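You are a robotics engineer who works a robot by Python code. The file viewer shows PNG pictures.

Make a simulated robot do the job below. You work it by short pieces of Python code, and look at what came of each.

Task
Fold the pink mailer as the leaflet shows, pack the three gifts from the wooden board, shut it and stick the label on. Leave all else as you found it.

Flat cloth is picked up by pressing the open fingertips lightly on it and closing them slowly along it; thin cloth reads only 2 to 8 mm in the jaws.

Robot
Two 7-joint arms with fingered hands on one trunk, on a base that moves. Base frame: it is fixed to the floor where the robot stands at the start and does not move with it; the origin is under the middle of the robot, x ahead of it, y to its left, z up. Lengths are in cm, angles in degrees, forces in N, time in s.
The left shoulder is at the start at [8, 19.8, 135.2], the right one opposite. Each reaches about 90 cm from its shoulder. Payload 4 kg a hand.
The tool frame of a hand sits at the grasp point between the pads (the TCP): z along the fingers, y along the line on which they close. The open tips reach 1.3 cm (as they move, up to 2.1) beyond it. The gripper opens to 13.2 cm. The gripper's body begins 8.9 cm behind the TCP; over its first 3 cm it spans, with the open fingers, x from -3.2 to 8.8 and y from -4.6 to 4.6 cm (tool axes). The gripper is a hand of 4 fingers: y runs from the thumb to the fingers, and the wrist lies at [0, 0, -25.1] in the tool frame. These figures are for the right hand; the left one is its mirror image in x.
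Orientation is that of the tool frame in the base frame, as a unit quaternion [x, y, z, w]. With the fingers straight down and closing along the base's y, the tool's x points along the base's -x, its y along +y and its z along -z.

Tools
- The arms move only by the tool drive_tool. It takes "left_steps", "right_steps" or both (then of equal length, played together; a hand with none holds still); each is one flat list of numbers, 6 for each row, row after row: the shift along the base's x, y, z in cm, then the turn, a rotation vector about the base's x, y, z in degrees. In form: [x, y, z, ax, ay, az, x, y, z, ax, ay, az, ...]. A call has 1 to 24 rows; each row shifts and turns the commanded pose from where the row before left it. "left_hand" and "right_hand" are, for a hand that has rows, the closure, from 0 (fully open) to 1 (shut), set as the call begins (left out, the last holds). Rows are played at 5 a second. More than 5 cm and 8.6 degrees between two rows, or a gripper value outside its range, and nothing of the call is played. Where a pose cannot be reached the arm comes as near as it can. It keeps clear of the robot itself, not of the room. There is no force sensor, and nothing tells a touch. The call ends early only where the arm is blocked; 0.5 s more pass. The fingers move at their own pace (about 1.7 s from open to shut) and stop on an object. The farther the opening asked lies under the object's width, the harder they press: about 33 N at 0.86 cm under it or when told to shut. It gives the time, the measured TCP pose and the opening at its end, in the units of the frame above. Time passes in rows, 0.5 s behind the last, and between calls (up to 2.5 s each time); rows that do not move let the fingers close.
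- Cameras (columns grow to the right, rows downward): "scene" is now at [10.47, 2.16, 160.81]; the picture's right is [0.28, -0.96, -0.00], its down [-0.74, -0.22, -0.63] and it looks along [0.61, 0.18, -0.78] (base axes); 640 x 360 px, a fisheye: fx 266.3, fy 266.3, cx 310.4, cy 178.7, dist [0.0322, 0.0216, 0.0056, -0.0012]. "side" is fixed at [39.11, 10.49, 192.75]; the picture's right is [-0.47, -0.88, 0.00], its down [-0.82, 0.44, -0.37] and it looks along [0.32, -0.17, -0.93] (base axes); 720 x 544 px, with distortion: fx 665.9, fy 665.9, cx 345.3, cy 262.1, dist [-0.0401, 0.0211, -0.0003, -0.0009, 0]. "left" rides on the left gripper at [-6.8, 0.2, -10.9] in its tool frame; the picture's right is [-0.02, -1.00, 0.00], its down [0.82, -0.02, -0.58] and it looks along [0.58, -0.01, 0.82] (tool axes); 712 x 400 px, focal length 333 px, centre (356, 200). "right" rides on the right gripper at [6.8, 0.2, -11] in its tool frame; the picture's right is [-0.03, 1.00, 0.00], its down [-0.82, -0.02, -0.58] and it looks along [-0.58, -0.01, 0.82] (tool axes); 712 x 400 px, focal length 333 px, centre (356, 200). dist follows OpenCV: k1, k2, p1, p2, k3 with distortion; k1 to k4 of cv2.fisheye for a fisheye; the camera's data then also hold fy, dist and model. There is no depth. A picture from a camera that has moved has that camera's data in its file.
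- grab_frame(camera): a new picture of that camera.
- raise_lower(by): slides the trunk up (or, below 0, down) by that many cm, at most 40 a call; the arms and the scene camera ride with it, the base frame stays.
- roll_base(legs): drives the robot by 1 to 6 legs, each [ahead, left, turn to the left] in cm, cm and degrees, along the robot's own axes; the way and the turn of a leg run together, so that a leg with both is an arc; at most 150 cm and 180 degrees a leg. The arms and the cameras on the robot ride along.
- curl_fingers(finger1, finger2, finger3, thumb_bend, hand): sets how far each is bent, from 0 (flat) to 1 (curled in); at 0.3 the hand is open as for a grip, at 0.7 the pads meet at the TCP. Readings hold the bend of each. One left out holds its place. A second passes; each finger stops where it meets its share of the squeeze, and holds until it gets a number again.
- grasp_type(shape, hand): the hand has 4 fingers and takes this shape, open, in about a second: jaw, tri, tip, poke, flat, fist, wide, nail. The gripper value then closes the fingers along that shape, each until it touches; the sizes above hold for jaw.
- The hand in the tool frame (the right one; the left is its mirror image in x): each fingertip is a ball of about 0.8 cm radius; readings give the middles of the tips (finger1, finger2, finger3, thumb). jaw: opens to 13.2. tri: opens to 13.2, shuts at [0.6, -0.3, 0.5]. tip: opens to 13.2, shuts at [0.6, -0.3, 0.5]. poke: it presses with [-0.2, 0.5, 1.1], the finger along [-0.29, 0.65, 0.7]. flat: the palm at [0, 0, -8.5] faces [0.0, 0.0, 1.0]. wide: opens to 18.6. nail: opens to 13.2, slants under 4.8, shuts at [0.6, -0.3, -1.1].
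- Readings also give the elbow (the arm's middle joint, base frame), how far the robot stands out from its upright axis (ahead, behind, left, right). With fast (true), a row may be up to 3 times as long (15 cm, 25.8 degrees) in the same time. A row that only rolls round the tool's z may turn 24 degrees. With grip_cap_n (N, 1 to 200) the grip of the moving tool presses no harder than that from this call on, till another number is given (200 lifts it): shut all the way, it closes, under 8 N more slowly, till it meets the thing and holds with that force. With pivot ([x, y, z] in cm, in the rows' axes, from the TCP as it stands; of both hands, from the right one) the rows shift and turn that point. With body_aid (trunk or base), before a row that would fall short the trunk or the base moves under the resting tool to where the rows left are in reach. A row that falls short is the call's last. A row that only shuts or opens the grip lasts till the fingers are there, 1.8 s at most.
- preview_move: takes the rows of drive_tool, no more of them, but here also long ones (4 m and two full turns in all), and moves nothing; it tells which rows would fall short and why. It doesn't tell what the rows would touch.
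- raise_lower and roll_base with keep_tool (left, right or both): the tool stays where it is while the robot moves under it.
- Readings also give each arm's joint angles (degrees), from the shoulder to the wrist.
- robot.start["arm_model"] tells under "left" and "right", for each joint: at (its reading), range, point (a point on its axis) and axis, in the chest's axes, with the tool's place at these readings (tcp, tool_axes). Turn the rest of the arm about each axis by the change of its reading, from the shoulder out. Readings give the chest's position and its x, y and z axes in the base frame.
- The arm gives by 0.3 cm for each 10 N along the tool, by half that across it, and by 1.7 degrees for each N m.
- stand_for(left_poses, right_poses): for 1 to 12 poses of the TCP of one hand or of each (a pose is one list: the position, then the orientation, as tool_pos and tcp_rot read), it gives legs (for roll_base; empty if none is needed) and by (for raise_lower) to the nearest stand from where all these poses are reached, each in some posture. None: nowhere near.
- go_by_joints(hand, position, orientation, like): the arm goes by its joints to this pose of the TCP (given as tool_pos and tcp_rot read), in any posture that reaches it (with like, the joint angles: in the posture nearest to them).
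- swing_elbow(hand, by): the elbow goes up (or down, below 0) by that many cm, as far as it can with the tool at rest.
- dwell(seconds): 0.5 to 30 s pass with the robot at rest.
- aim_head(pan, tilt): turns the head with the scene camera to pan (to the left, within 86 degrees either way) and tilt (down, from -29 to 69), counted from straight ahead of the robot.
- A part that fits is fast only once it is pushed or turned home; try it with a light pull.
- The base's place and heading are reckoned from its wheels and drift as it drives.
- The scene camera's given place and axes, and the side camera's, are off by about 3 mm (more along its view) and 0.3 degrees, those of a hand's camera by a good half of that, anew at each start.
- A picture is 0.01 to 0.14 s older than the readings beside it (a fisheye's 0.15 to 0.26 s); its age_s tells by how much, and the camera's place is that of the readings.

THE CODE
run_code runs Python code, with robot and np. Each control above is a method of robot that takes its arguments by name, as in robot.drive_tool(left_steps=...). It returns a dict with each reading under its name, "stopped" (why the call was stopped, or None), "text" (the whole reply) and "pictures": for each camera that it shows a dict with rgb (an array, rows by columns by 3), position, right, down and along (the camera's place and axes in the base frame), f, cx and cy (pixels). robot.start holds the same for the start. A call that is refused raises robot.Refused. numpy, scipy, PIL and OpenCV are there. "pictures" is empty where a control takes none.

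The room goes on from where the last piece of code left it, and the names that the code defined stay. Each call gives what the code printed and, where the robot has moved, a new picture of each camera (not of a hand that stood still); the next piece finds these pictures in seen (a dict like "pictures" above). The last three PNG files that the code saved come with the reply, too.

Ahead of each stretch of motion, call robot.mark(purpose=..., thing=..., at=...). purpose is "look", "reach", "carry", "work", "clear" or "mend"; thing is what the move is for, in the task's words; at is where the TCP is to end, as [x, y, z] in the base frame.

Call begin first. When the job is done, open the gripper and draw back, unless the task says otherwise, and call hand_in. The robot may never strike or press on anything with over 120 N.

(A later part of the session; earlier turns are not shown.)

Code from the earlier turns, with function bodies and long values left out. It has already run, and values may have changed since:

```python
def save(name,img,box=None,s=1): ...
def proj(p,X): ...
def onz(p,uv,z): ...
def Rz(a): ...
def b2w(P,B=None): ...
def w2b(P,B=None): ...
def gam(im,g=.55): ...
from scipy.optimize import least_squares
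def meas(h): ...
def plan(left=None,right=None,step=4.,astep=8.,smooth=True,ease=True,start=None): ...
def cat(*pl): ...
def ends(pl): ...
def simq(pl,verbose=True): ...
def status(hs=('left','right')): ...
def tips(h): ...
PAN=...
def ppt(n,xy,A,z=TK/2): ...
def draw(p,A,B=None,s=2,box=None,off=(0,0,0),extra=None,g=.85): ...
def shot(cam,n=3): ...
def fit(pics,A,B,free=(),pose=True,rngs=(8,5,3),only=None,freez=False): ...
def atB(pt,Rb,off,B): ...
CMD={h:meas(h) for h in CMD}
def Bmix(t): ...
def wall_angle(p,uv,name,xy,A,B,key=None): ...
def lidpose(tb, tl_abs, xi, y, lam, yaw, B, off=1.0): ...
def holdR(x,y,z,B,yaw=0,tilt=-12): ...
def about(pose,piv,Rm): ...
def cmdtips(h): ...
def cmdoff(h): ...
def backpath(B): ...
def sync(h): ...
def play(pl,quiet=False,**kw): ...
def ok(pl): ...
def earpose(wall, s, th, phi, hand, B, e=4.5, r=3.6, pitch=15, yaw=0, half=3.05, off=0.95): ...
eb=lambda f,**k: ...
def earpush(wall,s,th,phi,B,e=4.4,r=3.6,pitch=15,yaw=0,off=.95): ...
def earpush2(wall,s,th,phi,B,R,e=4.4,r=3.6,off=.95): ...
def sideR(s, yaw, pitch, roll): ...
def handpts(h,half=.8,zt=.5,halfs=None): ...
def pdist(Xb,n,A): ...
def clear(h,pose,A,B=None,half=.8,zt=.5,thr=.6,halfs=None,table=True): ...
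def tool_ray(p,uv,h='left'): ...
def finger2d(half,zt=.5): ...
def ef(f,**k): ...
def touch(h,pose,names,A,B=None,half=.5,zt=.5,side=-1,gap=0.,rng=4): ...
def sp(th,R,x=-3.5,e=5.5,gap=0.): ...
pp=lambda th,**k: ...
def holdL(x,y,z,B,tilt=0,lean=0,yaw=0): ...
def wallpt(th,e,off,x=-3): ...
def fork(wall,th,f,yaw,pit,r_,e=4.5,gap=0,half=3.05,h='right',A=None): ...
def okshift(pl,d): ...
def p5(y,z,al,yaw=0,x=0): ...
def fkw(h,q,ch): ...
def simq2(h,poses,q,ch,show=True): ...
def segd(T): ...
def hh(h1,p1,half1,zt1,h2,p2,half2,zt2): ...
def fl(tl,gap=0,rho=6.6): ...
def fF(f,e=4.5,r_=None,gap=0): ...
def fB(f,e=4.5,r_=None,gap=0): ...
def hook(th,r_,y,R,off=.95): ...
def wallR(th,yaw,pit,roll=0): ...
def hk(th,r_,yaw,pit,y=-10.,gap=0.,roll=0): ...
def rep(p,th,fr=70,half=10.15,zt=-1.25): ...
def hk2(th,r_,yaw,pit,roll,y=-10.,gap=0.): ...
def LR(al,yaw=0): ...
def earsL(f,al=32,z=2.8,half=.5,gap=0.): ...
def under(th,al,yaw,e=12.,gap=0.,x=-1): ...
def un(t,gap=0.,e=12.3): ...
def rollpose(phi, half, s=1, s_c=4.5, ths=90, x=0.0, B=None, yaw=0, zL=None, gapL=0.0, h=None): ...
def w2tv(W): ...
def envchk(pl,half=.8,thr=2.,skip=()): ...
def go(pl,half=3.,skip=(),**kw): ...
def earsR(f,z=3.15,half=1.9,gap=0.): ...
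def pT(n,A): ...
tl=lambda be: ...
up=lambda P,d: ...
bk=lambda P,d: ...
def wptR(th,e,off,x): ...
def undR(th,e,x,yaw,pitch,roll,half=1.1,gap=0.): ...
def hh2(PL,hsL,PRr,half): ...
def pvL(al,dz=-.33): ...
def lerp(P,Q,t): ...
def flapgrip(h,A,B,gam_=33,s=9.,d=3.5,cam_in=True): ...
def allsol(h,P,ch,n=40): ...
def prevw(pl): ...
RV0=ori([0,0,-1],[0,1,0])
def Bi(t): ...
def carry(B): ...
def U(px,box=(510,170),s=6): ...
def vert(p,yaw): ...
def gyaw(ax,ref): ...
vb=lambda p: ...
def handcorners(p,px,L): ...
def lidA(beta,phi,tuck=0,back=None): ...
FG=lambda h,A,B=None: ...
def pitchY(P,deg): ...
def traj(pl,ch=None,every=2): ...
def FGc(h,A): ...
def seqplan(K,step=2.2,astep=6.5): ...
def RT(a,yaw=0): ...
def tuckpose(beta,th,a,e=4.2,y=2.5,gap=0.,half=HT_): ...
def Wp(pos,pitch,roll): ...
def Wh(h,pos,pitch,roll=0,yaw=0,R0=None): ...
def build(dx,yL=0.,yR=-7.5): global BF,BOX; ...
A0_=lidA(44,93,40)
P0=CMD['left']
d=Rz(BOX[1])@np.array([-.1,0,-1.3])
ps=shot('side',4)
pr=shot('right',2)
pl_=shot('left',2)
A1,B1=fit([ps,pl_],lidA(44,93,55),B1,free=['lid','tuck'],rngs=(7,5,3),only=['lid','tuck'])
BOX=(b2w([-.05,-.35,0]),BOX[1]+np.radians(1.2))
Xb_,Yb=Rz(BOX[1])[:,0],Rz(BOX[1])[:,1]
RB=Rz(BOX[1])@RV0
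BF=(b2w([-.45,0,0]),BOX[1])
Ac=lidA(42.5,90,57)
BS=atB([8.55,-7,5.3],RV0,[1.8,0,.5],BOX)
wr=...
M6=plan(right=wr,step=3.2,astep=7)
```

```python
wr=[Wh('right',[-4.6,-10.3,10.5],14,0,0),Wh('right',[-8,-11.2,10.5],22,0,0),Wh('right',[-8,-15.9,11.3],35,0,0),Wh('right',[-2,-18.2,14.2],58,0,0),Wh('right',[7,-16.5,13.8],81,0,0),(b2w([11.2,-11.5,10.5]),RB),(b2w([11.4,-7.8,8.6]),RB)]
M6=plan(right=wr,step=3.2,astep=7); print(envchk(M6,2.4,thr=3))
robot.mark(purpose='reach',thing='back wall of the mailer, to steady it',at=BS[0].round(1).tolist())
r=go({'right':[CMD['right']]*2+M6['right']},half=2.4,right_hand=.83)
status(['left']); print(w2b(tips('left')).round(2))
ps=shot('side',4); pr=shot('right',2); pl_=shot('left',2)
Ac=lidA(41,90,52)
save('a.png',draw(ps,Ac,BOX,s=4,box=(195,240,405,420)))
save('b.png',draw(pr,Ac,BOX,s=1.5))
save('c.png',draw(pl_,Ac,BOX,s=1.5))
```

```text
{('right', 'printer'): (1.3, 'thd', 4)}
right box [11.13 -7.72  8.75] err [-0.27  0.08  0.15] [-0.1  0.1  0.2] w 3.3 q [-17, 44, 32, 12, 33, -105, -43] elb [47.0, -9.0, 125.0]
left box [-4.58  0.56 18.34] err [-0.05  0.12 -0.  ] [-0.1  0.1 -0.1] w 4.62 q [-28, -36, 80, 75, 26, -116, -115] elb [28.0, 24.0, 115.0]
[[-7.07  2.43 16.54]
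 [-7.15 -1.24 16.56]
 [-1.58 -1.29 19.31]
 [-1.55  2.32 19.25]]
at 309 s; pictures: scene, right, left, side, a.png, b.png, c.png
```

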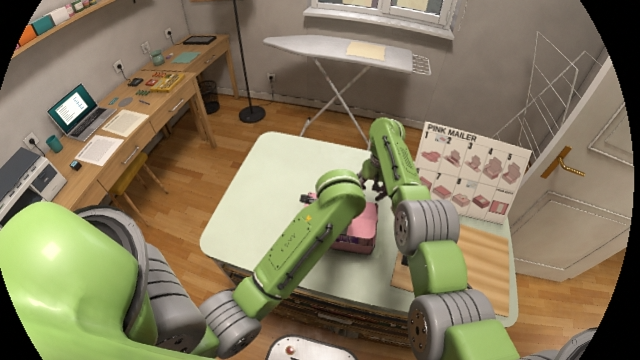

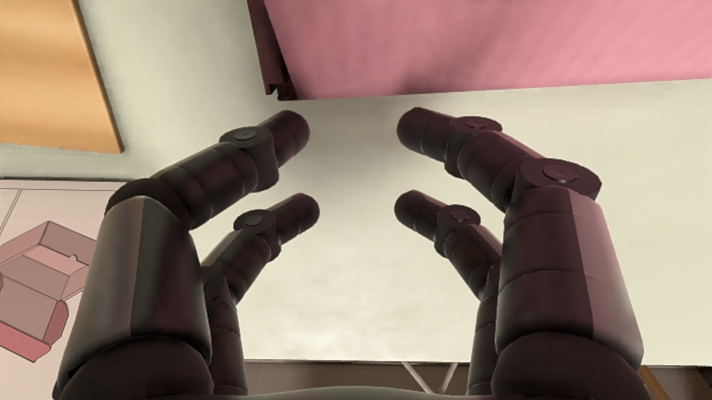

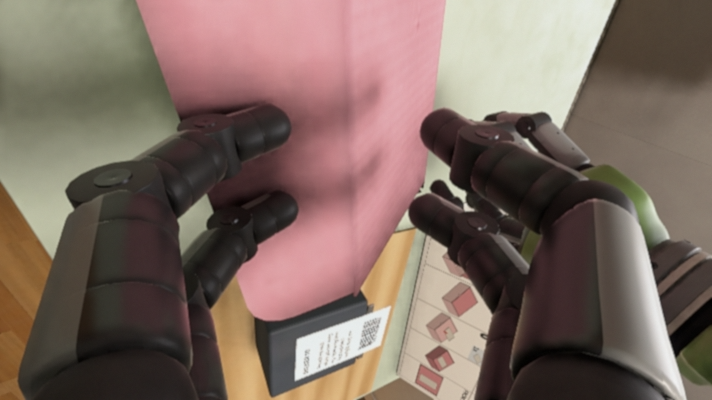

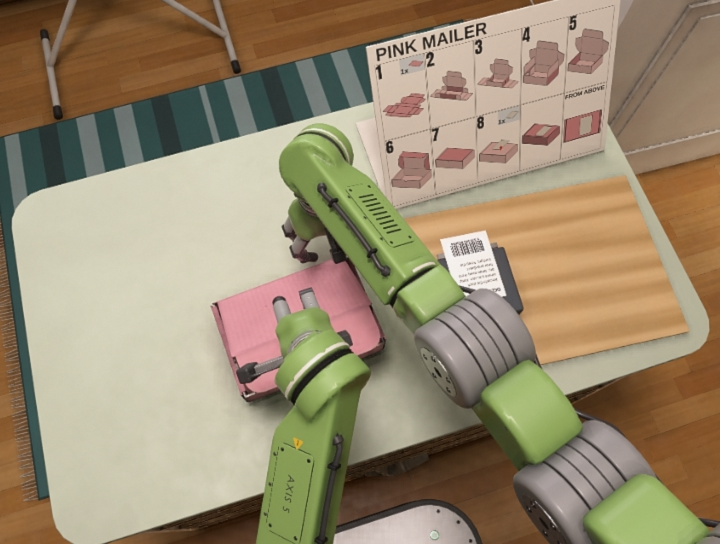

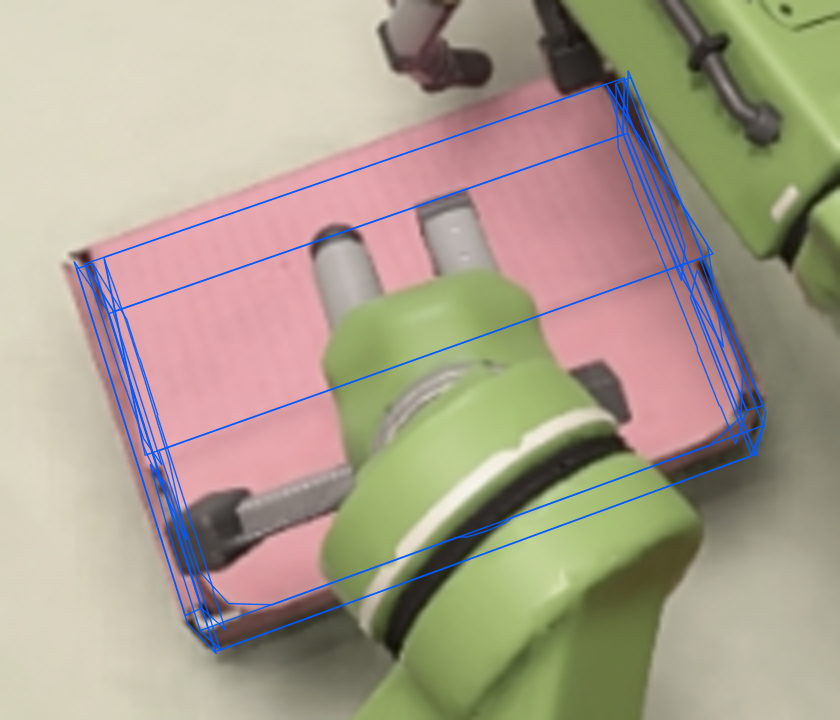

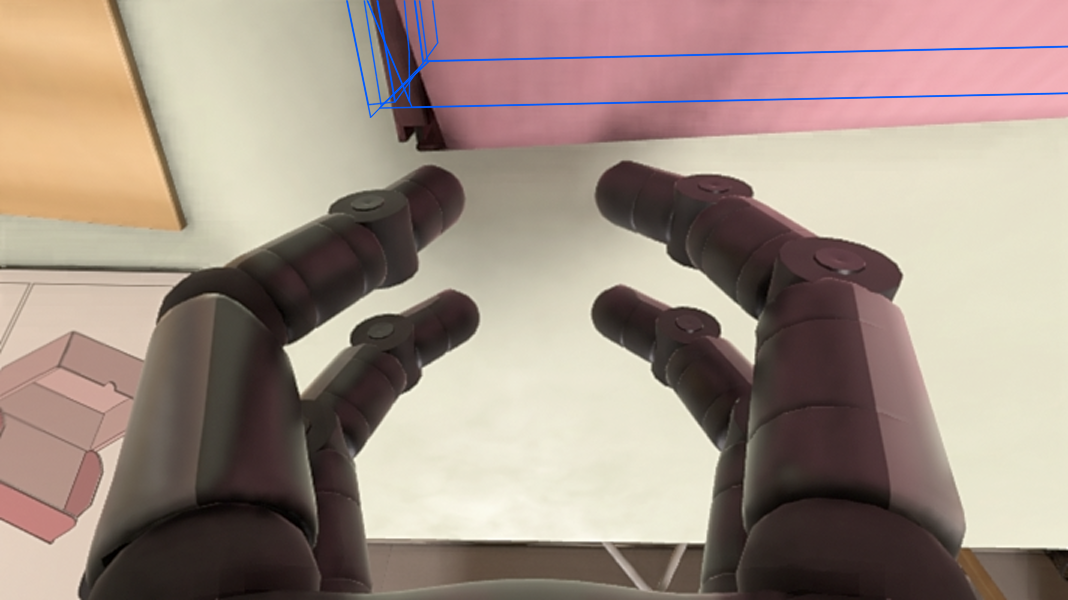

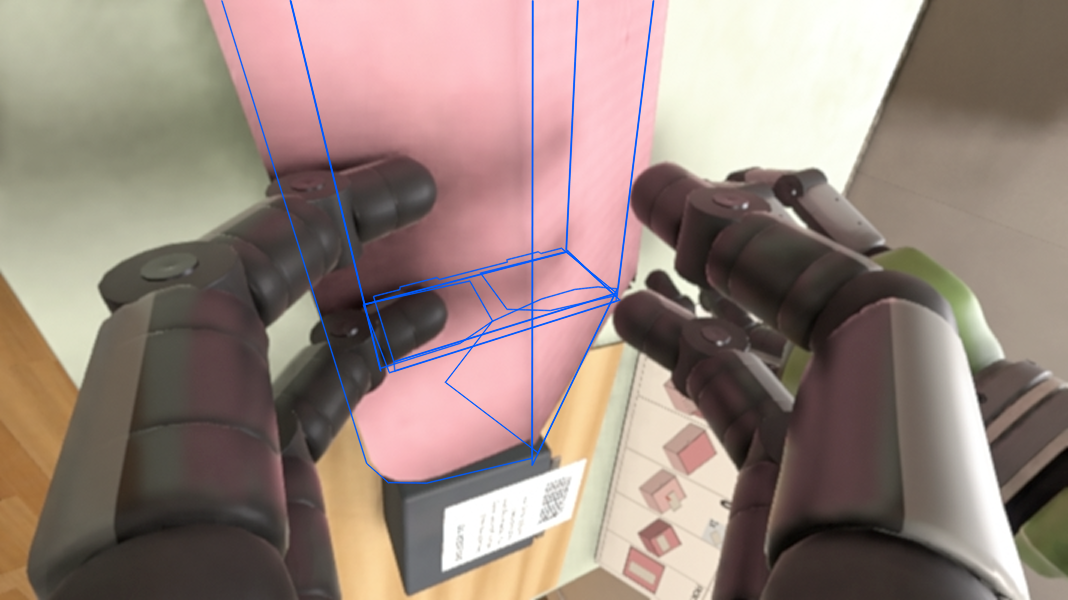

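```python
def linefit(obs,A,B,free=('lid','tuck'),pose=(1,1,1)):
    # obs: (pic, panel, flat p0, flat p1, zoff, [pixels])
    def un(v): 
        A2=dict(A); A2.update({k:A[k]+d for k,d in zip(free,v[3:])}); return A2,(B[0]+Rz(B[1])@[v[0],v[1],0],B[1]+np.radians(v[2]))
    def res(v):
        A2,B2=un(v); o=[]
        for p,n,a,b,z,px in obs:
            X=b2w(ppt(n,np.linspace(a,b,60),A2,z),B2); X=X[(X-p['position'])@p['along']>1.5]; u=proj(p,X); sc=p['f']/np.mean((X-p['position'])@p['along'])
            for q in np.array(px,float):
                i=min(np.linalg.norm(u-q,axis=1).argmin(),len(u)-2); t=u[i+1]-u[i]; t/=np.linalg.norm(t); o.append(((q-u[i])@[-t[1],t[0]])/sc*(1 if p['f']<400 else .6))
        return np.r_[o,v[:3]*[.05/pose[0],.05/pose[1],.02/pose[2]],v[3:]*.002]
    s=least_squares(res,np.zeros(3+len(free))); A2,B2=un(s.x); print('res',s.fun[:-len(s.x)].round(2),'d',s.x[:3].round(2),'beta %.1f'%(180-A2['back']-A2['lid']),{k:round(A2[k],1) for k in free}); return A2,B2
L15=lambda P:(np.array(P,float)+.5)/1.5-.5
S4=lambda P,o=(195,240):(np.array(P,float)+.5)/4-.5+o
save('c.png',gam(pl_['rgb'],1.3),box=(100,0,500,340),s=3)
save('a.png',gam(ps['rgb'],1.3),box=(200,250,400,410),s=6)
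```

```text
at 309 s; pictures: c.png, a.png
```

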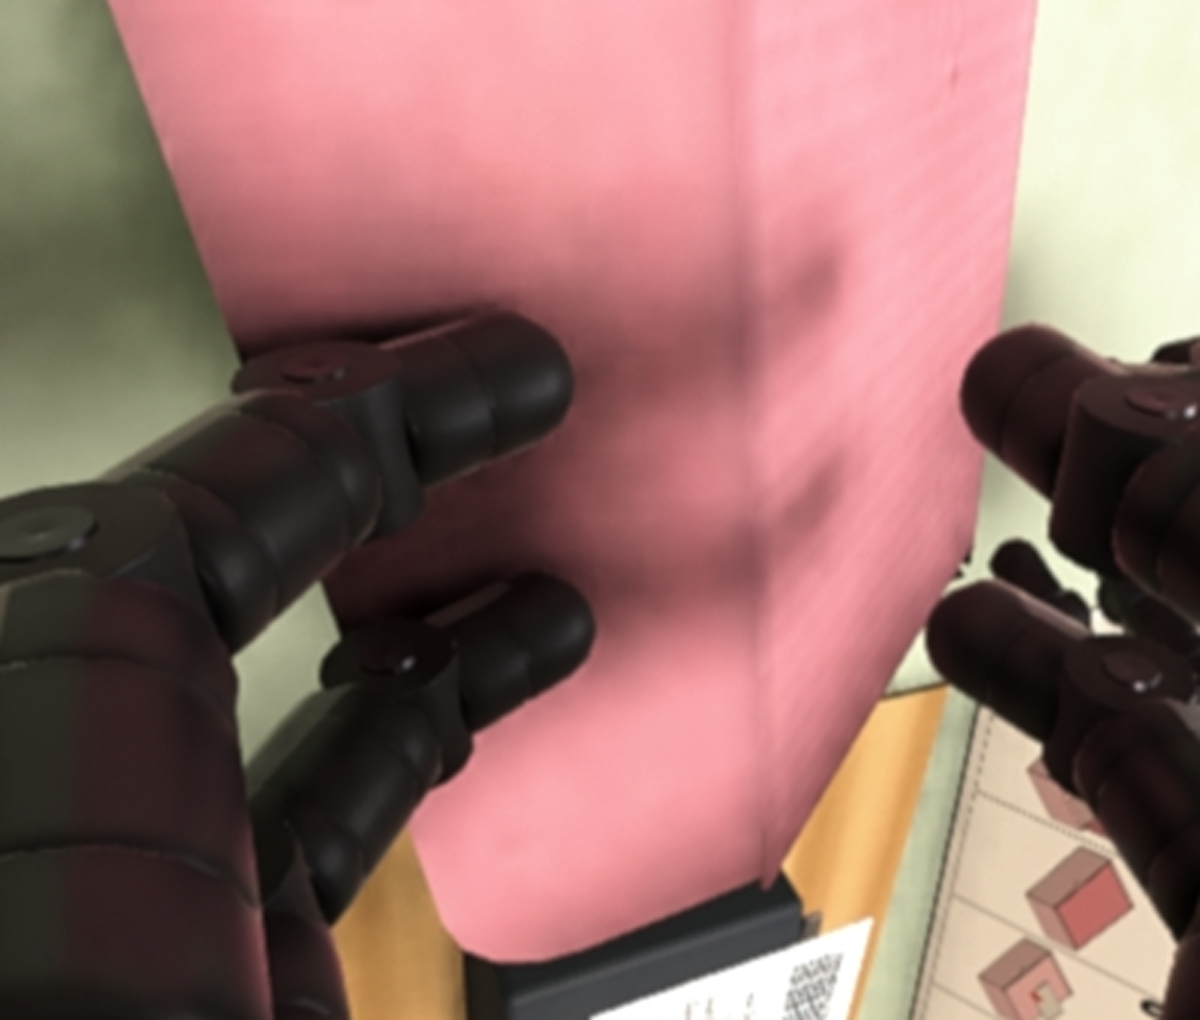

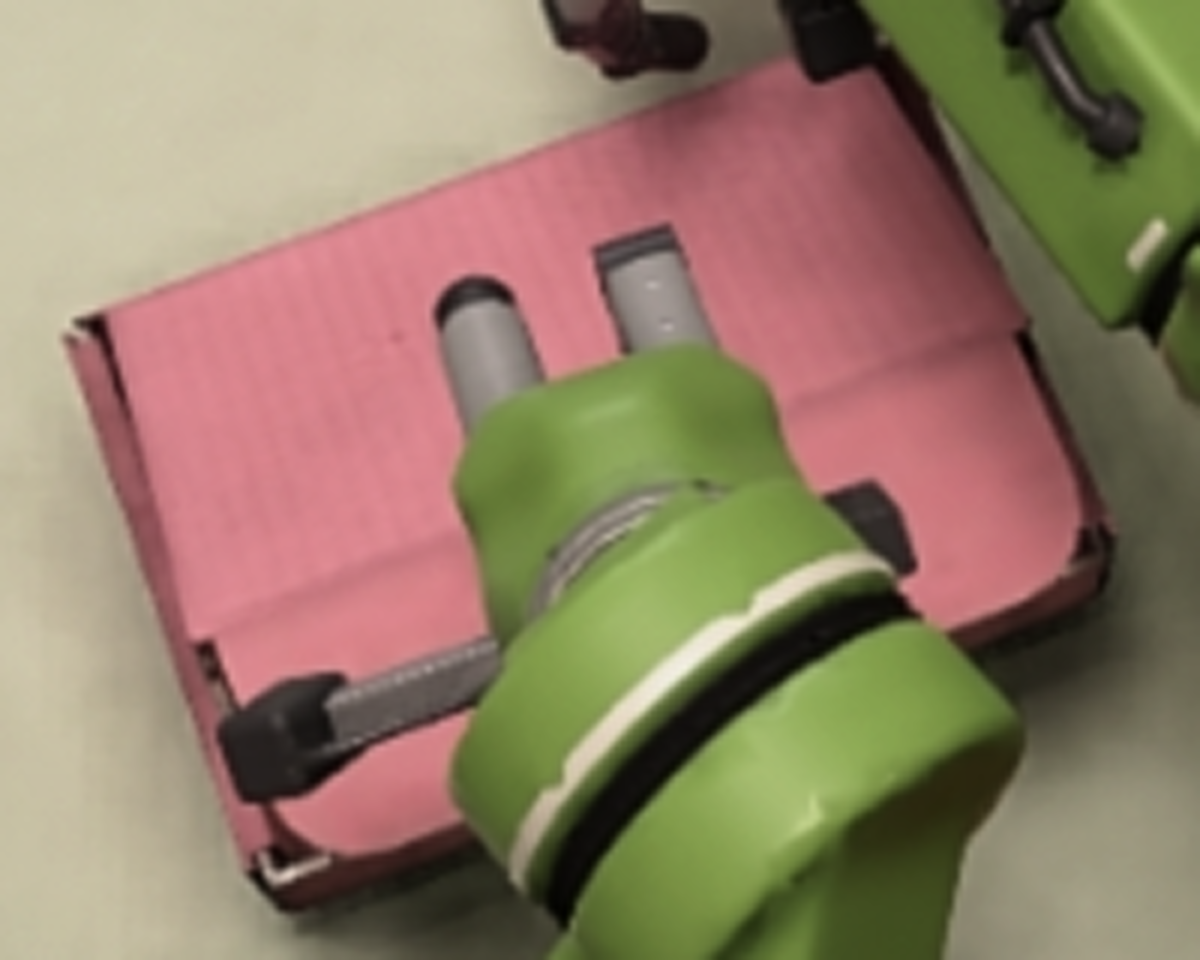

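```python
L3=lambda P:(np.array(P,float)+.5)/3-.5+[100,0]
S6=lambda P:(np.array(P,float)+.5)/6-.5+[200,250]
HG=('lid',(14.4,-10.6),(14.4,10.6),0); CR=('lid',(29,-10.6),(29,10.6),0); TP=('tuck',(35.35,-8.1),(35.35,8.1),0.)
LRr=('lid',(14.4,-10.6),(29,-10.6),0); LLf=('lid',(14.4,10.6),(29,10.6),0); TRr=('tuck',(29,-10.1),(33.4,-10.1),0)
obs=[(pl_,*TP,L3([(108,0),(242,355),(410,826)])),(pl_,*CR,L3([(740,0),(755,450),(768,850)])),(pl_,*HG,L3([(1037,0),(1000,325),(975,520)])),
     (pl_,*TRr,L3([(560,958),(755,883)])),(pl_,*LRr,L3([(790,858),(900,670)])),
     (pr,*HG,L15([(445,149),(1060,118)])),(pr,*LRr,L15([(440,135),(400,15)])),
     (ps,*HG,S6([(105,313),(790,55)])),(ps,*CR,S6([(193,641),(1027,325)])),(ps,*TP,S6([(400,848),(955,630)])),(ps,*LLf,S6([(108,320),(190,635)])),(ps,*LRr,S6([(880,75),(1025,320)]))]
A1,B1=linefit(obs,lidA(38,90,40),BOX)
print(clear('left',meas('left'),A1,B1,half=3.1,thr=2)); print(w2b(tips('left'),B1).round(2), ppt('tuck',[[29,0],[35.35,0]],A1,0).round(2))
save('c.png',draw(pl_,A1,B1,s=1.5))
```

```text
res [-0.1  -0.01 -0.01  0.09  0.06  0.02  0.15  0.16  0.09  0.01 -0.01 -0.05
 -0.04 -0.09 -0.08  0.1   0.17  0.01  0.01 -0.05 -0.16 -0.   -0.05 -0.09
 -0.06 -0.13  0.02] d [0.75 0.32 1.77] beta 36.9 {'lid': np.float64(52.1), 'tuck': np.float64(39.1)}
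{'tuck': ('f1T', -0.0)}
[[-7.75  2.35 16.54]
 [-7.94 -1.32 16.56]
 [-2.38 -1.54 19.31]
 [-2.24  2.07 19.25]] [[ -4.28   0.    15.84]
 [-10.62   0.    15.6 ]]
at 309 s; pictures: c.png
```

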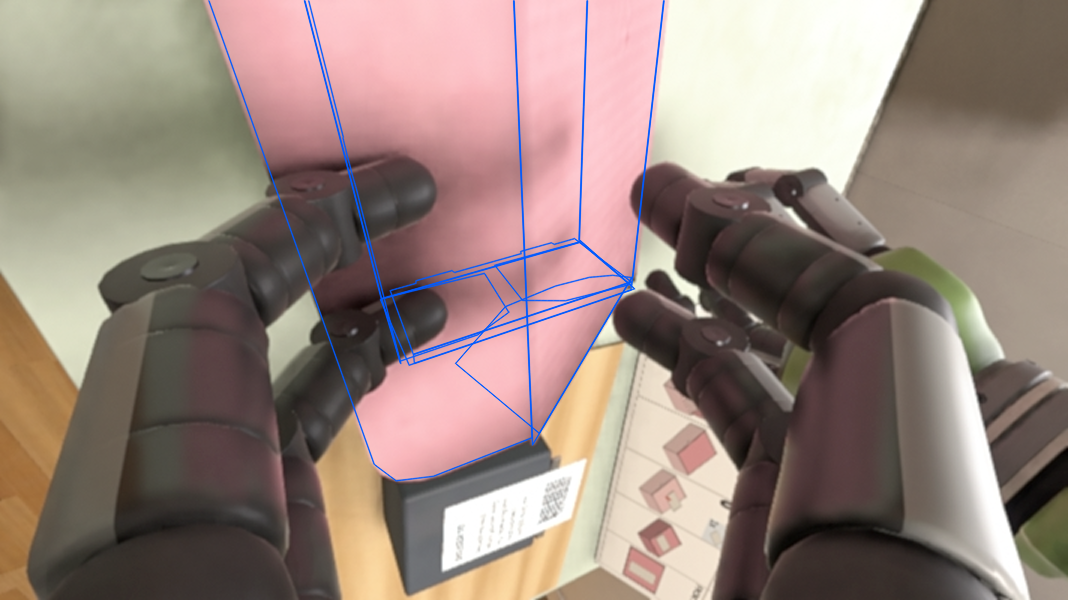

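```python
BOX=B1; Xb_,Yb=Rz(BOX[1])[:,0],Rz(BOX[1])[:,1]; RB=Rz(BOX[1])@RV0; Ac=A1
BS=atB([8.6,-7,5.4],RV0,[1.8,0,.5],BOX)
print(w2b(CMD['right'][0]).round(2),w2b(BS[0]).round(2),clear('right',BS,Ac,half=2.4,thr=2.5))
HW=6.0
def Lpose(x,z,a,y=.3,half=HW): return atB([x,y,z],RT(a),[0,half,.5],BOX)
T1=Lpose(-9.75,16.85,10); P0=CMD['left']
print(clear('left',T1,Ac,half=HW,thr=2),hh('left',T1,HW,.5,'right',BS,2.4,.5))
pl={'left':[lerp(P0,T1,t) for t in(.3,.62,.9,1,1)],'right':[lerp(CMD['right'],BS,t) for t in(.2,.5,.8,1,1)]}
simq(pl)
robot.mark(purpose='work',thing="lid's tuck flap of the mailer",at=T1[0].round(1).tolist())
r=go(pl,half=3,left_hand=.21)
print(w2b(tips('left')).round(2))
ps=shot('side',4); pr=shot('right',2); pl_=shot('left',2)
save('a.png',draw(ps,Ac,BOX,s=4,box=(195,240,405,420)))
save('b.png',draw(pr,Ac,BOX,s=1.5))
save('c.png',draw(pl_,Ac,BOX,s=1.5))
```

```text
[10.39 -8.45  8.6 ] [10.4 -7.   5.9] {'back': ('thm', 0.2), 'lid': ('f1m', 0.2), 'earBR': ('thm', 0.3), 'sideR': ('thm', 0.2), 'spineR': ('thm', 0.4), 'innerR': ('thm', 0.4), 'flapR': ('thm', 0.4)}
{'tuck': ('f2T', 0.4)} ('f3T', 'cam', 2.8)
left n 5 ikerr 0.00 end [ -22.  -20.   87.   47.   45. -134. -105.] min [ -26.  -32.   83.   47.   32. -134. -112.] max [ -22.  -20.   87.   67.   45. -122. -105.]
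right n 5 ikerr 0.00 end [-18.  51.  18.  12.  30. -97. -47.] min [ -18.   47.   18.   12.   30. -102.  -47.] max [-17.  51.  26.  12.  32. -97. -45.]
left box [-3.96  0.41 18.19] err [-0.03  0.11 -0.19] [-0.1 -0.2 -0.1] w 10.58 q [-22, -20, 87, 48, 45, -134, -105] elb [35.0, 21.0, 119.0]
right box [10.13 -7.11  5.85] err [-0.27 -0.11 -0.05] [-0.   0.1 -0.1] w 3.3 q [-18, 48, 20, 14, 31, -100, -46] elb [47.0, -8.0, 125.0]
[[-9.79  2.19 16.65]
 [-9.79 -1.4  16.63]
 [ 2.06 -1.4  18.82]
 [ 2.05  2.23 18.6 ]]
at 310 s; pictures: scene, right, left, side, a.png, b.png, c.png
```

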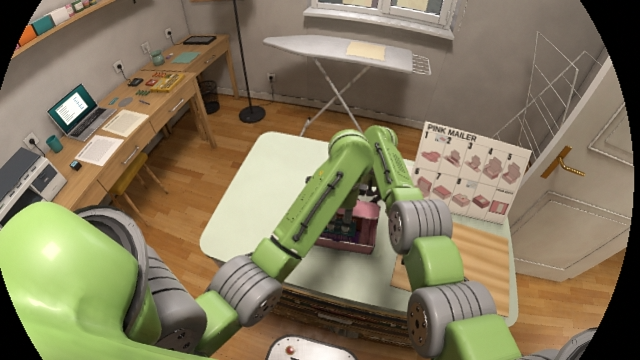

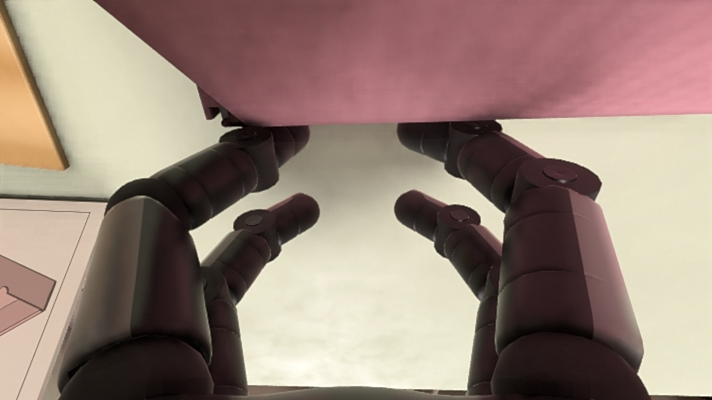

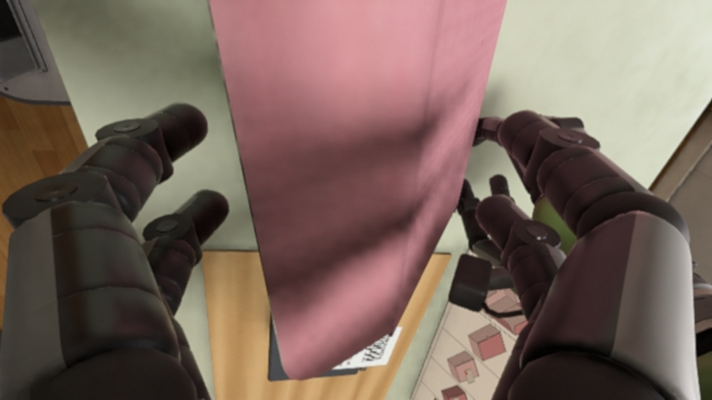

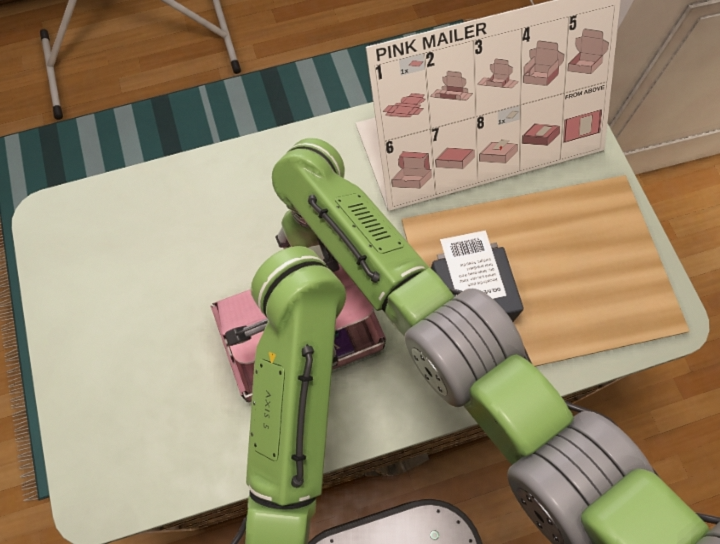

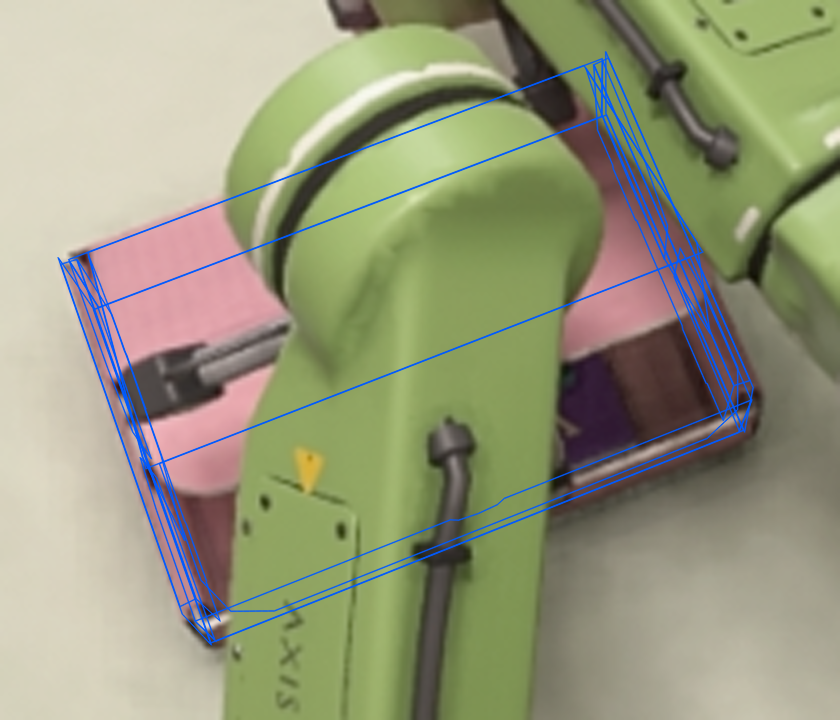

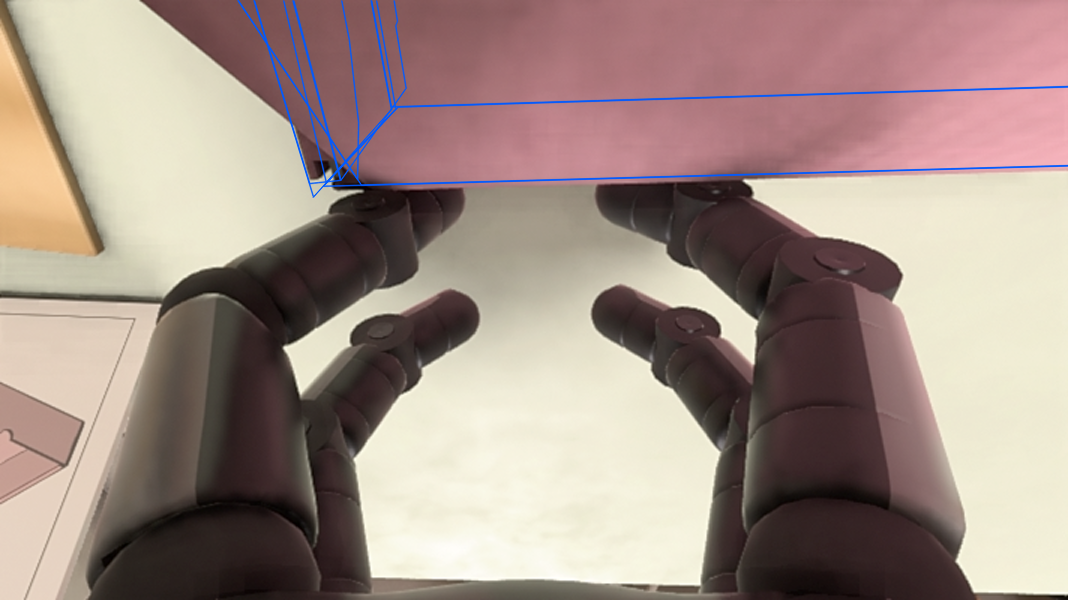

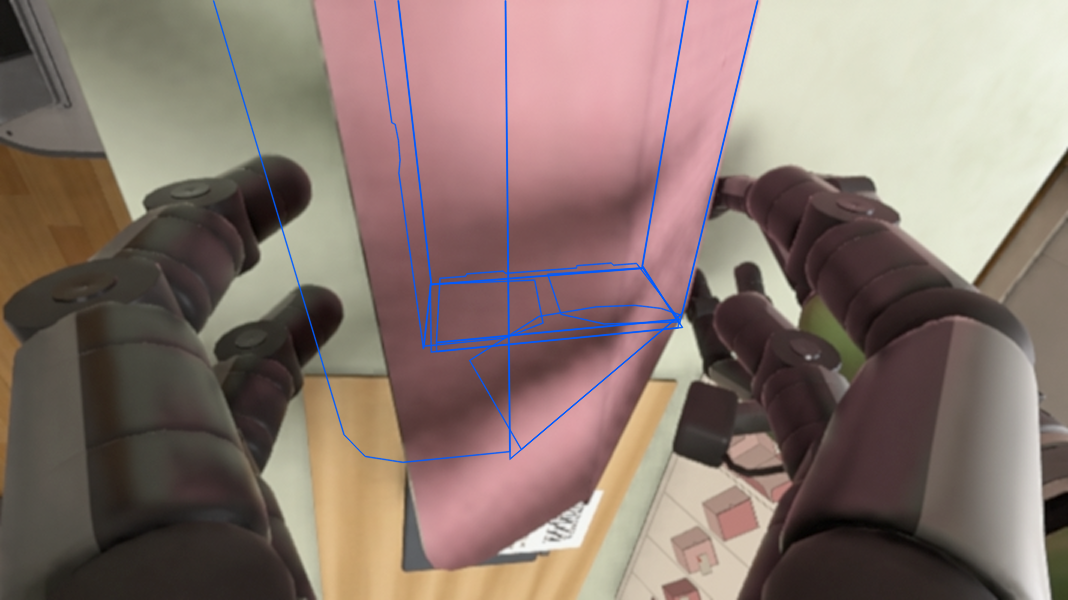

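```python
obs=[(pl_,*TP,L15([(315,0),(372,280),(420,520)])),(pl_,*CR,L15([(652,30),(625,250),(600,430)])),(pl_,*HG,L15([(760,0),(715,180),(692,285)])),
     (pl_,*TRr,L15([(480,562),(585,503)])),
     (pr,*HG,L15([(480,189),(1060,171)])),(pr,*LRr,L15([(300,135),(150,8)])),
     (ps,*HG,S4([(90,251),(222,202)])),(ps,*TP,S4([(215,492),(570,362),(670,322)]))]
A1,B1=linefit(obs,lidA(52,90,22),BOX,pose=(1,.5,1))
print(clear('left',meas('left'),A1,B1,half=6,thr=2),clear('right',meas('right'),A1,B1,half=2.4,thr=2)); print(ppt('tuck',[[29,0],[35.35,0]],A1,0).round(2))
for uv in[(193,620),(755,415),(575,480)]: print(w2b(onz(ps,S4([uv])[0],BOX[0][2]+6.9)[0],B1).round(2))
save('c.png',draw(pl_,A1,B1,s=1.5))
```

```text
res [ 0.03  0.03  0.01 -0.09  0.02  0.03  0.04 -0.04  0.06 -0.01 -0.1   0.03
  0.03 -0.01  0.06 -0.04 -0.06  0.1  -0.09 -0.09] d [0.01 0.18 0.23] beta 51.6 {'lid': np.float64(37.4), 'tuck': np.float64(29.6)}
{} {'back': ('thm', -0.1), 'lid': ('f1m', -0.1), 'tuck': ('cam', 2.0), 'earBR': ('thm', -0.1), 'sideR': ('thm', -0.2), 'spineR': ('thm', 0.0), 'innerR': ('thm', 0.1), 'flapR': ('thm', 0.2)}
[[-1.63  0.   18.51]
 [-7.52  0.   20.89]]
[-7.9  11.31  6.9 ]
[ -8.67 -11.44   6.9 ]
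[-8.39 -4.03  6.9 ]
at 310 s; pictures: c.png
```

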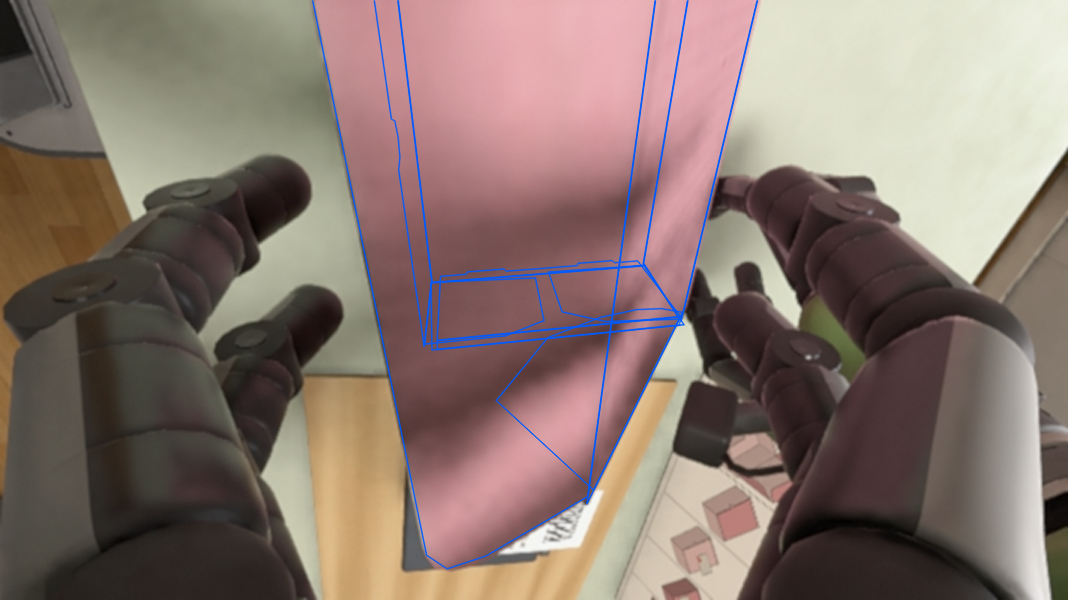

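```python
BOX=B1; Xb_,Yb=Rz(BOX[1])[:,0],Rz(BOX[1])[:,1]; Ac=A1
BF=(b2w([-.75,0,0]),BOX[1]); YP=-2.3
def Fpose(x,z,a,y=YP,half=HW): return atB([x,y,z],RT(a),[0,-half,.5],BOX)
def Fk(beta,th,a,e,over=0.):
    A=lidA(beta,90,th); c=ppt('tuck',[29+e,0],A,-.8)[0]; n=c-ppt('tuck',[29+e,0],A,.2)[0]
    hd=np.array([7.4,0,6.9])-c; hd/=np.linalg.norm(hd); f=hd*.6-n*.4; f/=np.linalg.norm(f); c=c+f*over
    return Fpose(c[0],c[2],a),A
KF=[(51.6,29.6,36,5.1,-.5),(50.3,34,41,5.1,.1),(48,44,48,5.1,.25),(45.5,55,55,5.1,.35),(43,66,59,5,.45),(40,77,56,4.8,.5),(36.5,87,49,4.5,.5),(33,95,41,4.2,.5),(28.5,98,35,3.8,.5),(23.5,98,31,3.4,.5)]
FP_=[Fk(*k) for k in KF]
ap=plan(left=[Fpose(.3,21.3,15,y=-.2),Fpose(-3.2,22.7,25,y=-1.4),FP_[0][0]],step=2.5,astep=7)
for P in ap['left']: print(w2b(P[0]).round(1),clear('left',P,Ac,half=HW,thr=1.5),hh('left',P,HW,.5,'right',CMD['right'],2.4,.5))
for k,(P,A) in zip(KF,FP_):
    W=w2b(P[0]+np.array([[0,-HW,.5],[0,HW,.5]])@P[1].T).round(1)
    print(k[:3],W[:,[0,2]].tolist(),clear('left',P,A,half=HW,thr=1.2),clear('left',P,A,BF,half=HW,thr=2.5).get('front'),'tuck tip',ppt('tuck',[35.35,0],A,0)[0,[0,2]].round(1))
allp=cat(ap,plan(left=[p for p,A in FP_[1:]],step=1.2,astep=6,start=ends(ap))); traj(allp,every=3); print(ok(allp))
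```

```text
[-4.5  0.1 19.2] {} ('f3T', 'cam', 3.0)
[-6.  -0.3 20.3] {} ('f3T', 'cam', 3.8)
[-7.8 -1.  20.6] {} ('f3T', 'cam', 4.7)
[-9.5 -1.6 20.5] {} ('f3T', 'cam', 5.9)
[-10.8  -2.1  19.3] {'tuck': ('f3T', 1.1)} ('f3T', 'cam', 6.7)
[-11.4  -2.3  18.5] {'tuck': ('f3T', 0.4)} ('f3T', 'cam', 7.1)
(51.6, 29.6, 36) [[-6.2, 21.6], [-15.9, 14.6]] {'tuck': ('f3T', 0.4)} None tuck tip [-7.5 20.9]
(50.3, 34, 41) [[-6.5, 20.4], [-15.6, 12.5]] {'tuck': ('f3T', -0.1)} None tuck tip [-8.  20.1]
(48, 44, 48) [[-7.3, 18.9], [-15.3, 9.9]] {'tuck': ('f3T', -0.2)} None tuck tip [-8.7 18.4]
(45.5, 55, 55) [[-7.8, 17.2], [-14.7, 7.3]] {'tuck': ('thT', -0.3)} None tuck tip [-9.1 16.4]
(43, 66, 59) [[-7.9, 15.5], [-14.1, 5.2]] {'tuck': ('f3T', -0.4)} None tuck tip [-9.2 14.5]
(40, 77, 56) [[-7.8, 13.9], [-14.5, 3.9]] {'tuck': ('thT', -0.5)} None tuck tip [-8.9 12.6]
(36.5, 87, 49) [[-7.5, 12.5], [-15.3, 3.5]] {'tuck': ('f3T', -0.5)} None tuck tip [-8.5 10.8]
(33, 95, 41) [[-7.1, 11.5], [-16.2, 3.6]] {'tuck': ('thT', -0.5)} None tuck tip [-7.9  9.4]
(28.5, 98, 35) [[-7.1, 10.6], [-17.0, 3.7]] {'tuck': ('thT', -0.5)} None tuck tip [-7.7  8. ]
(23.5, 98, 31) [[-7.3, 9.7], [-17.6, 3.5]] {'tuck': ('thT', -0.5)} ('f3T', 2.1) tuck tip [-7.8  6.7]
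left
0 [-23, -23, 89, 50, 44, -134, -104] dq 2 j3pt [  2.  22. -15.] elb [ 17.  16. -19.] wr [44.  4. -9.]
3 [-36, -43, 86, 77, 24, -122, -103] dq 9 j3pt [ -1.  27. -12.] elb [ 10.  18. -22.] wr [ 33.   2. -10.]
6 [-45, -49, 76, 88, 6, -108, -101] dq 3 j3pt [ -1.  29. -11.] elb [  7.  21. -24.] wr [ 27.   0. -15.]
9 [-52, -50, 64, 91, -14, -92, -96] dq 7 j3pt [ -0.  30. -11.] elb [  5.  24. -26.] wr [ 23.  -0. -22.]
12 [-57, -48, 55, 87, -30, -81, -86] dq 5 j3pt [  1.  30. -11.] elb [  4.  25. -27.] wr [ 21.  -0. -29.]
15 [-51, -47, 59, 85, -14, -85, -95] dq 8 j3pt [  0.  29. -11.] elb [  5.  24. -27.] wr [ 24.   0. -27.]
18 [-43, -45, 66, 80, 6, -96, -103] dq 4 j3pt [ -1.  28. -12.] elb [  6.  22. -26.] wr [ 28.   0. -24.]
True
at 310 s; pictures: scene, side
```

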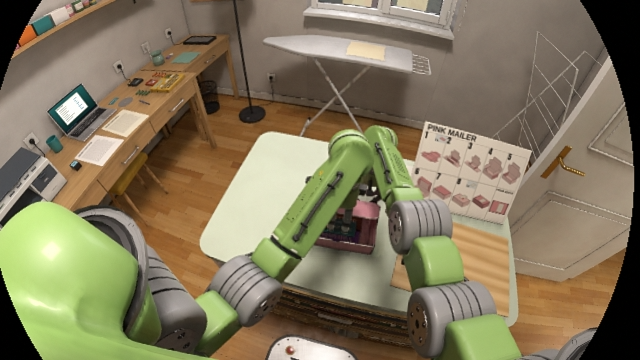

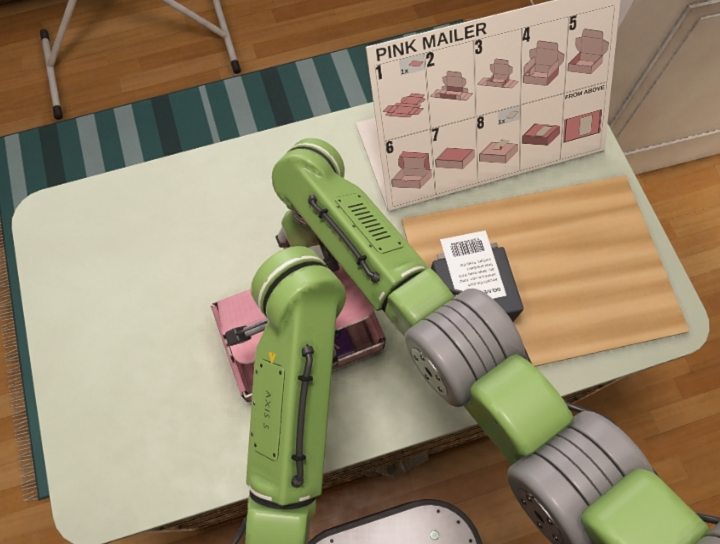

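```python
status()
pl_=shot('left'); ps_=shot('side'); pc_=shot('scene'); pr_=shot('right')
save('a.png',draw(pl_,Ac,BOX,1.5)); save('b.png',draw(ps_,Ac,BOX,3,box=(150,60,480,330))); save('c.png',draw(pc_,None,None,2))
for k,v in PAN.items(): print(k,v)
print(len(ap['left']),[ (w2b(p[0]).round(1)) for p in ap['left']])
print(YP,HW)
```

```text
left box [-3.96  0.25 18.19] err [-0.03  0.11 -0.19] [-0.1 -0.2 -0.1] w 10.58 q [-22, -20, 87, 48, 45, -134, -105] elb [35.0, 21.0, 119.0]
right box [10.09 -7.33  5.85] err [-0.27 -0.11 -0.05] [-0.   0.1 -0.1] w 3.3 q [-18, 48, 20, 14, 31, -100, -46] elb [47.0, -8.0, 125.0]
floor (None, None, None, [(-7.52, -11.62), (7.52, -11.62), (7.52, 11.62), (-7.52, 11.62)])
front ('floor', (-7.52, 0), (0, 1), [(-7.52, 11.4), (-14.42, 11.4), (-14.42, 1.1), (-13.6, 0.8), (-13.3, 0), (-13.6, -0.8), (-14.42, -1.1), (-14.42, -11.4), (-7.52, -11.4)])
back ('floor', (7.52, 0), (0, -1), [(7.52, 11.4), (14.4, 11.4), (14.4, -11.4), (7.52, -11.4)])
lid ('back', (14.4, 0), (0, -1), [(14.4, 10.6), (29, 10.6), (29, -10.6), (14.4, -10.6)])
tuck ('lid', (29, 0), (0, -1), [(29, 10.1), (33.4, 10.1), (34.8, 9.5), (35.35, 8.1), (35.35, -8.1), (34.8, -9.5), (33.4, -10.1), (29, -10.1)])
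earFL ('front', (0, 11.4), (1, 0), [(-7.8, 11.4), (-7.8, 18.42), (-12.6, 18.42), (-13.85, 16.0), (-14.2, 11.4)])
earBL ('back', (0, 11.4), (1, 0), [(7.8, 11.4), (7.8, 18.42), (12.5, 18.42), (13.8, 16.0), (14.2, 11.4)])
sideL ('floor', (0, 11.62), (1, 0), [(-7.6, 11.62), (7.6, 11.62), (7.6, 18.6), (-7.6, 18.6)])
spineL ('sideL', (0, 18.6), (1, 0), [(-7.3, 18.6), (7.3, 18.6), (7.25, 19.25), (-7.25, 19.25)])
innerL ('spineL', (0, 19.25), (1, 0), [(-7.25, 19.25), (7.25, 19.25), (6.9, 25.9), (5.2, 25.9), (5.1, 26.2), (2.6, 26.2), (2.5, 25.9), (-2.5, 25.9), (-2.6, 26.2), (-5.1, 26.2), (-5.2, 25.9), (-6.9, 25.9)])
flapL ('lid', (0, 10.6), (1, 0), [(14.6, 10.6), (14.85, 11.8), (15.7, 13.1), (17.5, 14.7), (20.7, 16.55), (26.1, 16.55), (28.3, 10.6)])
earFR ('front', (0, -11.4), (-1, 0), [(-7.8, -11.4), (-7.8, -18.42), (-12.6, -18.42), (-13.85, -16.0), (-14.2, -11.4)])
earBR ('back', (0, -11.4), (-1, 0), [(7.8, -11.4), (7.8, -18.42), (12.5, -18.42), (13.8, -16.0), (14.2, -11.4)])
sideR ('floor', (0, -11.62), (-1, 0), [(-7.6, -11.62), (7.6, -11.62), (7.6, -18.6), (-7.6, -18.6)])
spineR ('sideR', (0, -18.6), (-1, 0), [(-7.3, -18.6), (7.3, -18.6), (7.25, -19.25), (-7.25, -19.25)])
innerR ('spineR', (0, -19.25), (-1, 0), [(-7.25, -19.25), (7.25, -19.25), (6.9, -25.9), (5.2, -25.9), (5.1, -26.2), (2.6, -26.2), (2.5, -25.9), (-2.5, -25.9), (-2.6, -26.2), (-5.1, -26.2), (-5.2, -25.9), (-6.9, -25.9)])
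flapR ('lid', (0, -10.6), (-1, 0), [(14.6, -10.6), (14.85, -11.8), (15.7, -13.1), (17.5, -14.7), (20.7, -16.55), (26.1, -16.55), (28.3, -10.6)])
6 [array([-4.5,  0.1, 19.2]), array([-6. , -0.3, 20.3]), array([-7.8, -1. , 20.6]), array([-9.5, -1.6, 20.5]), array([-10.8,  -2.1,  19.3]), array([-11.4,  -2.3,  18.5])]
-2.3 6.0
at 310 s; pictures: a.png, b.png, c.png
```

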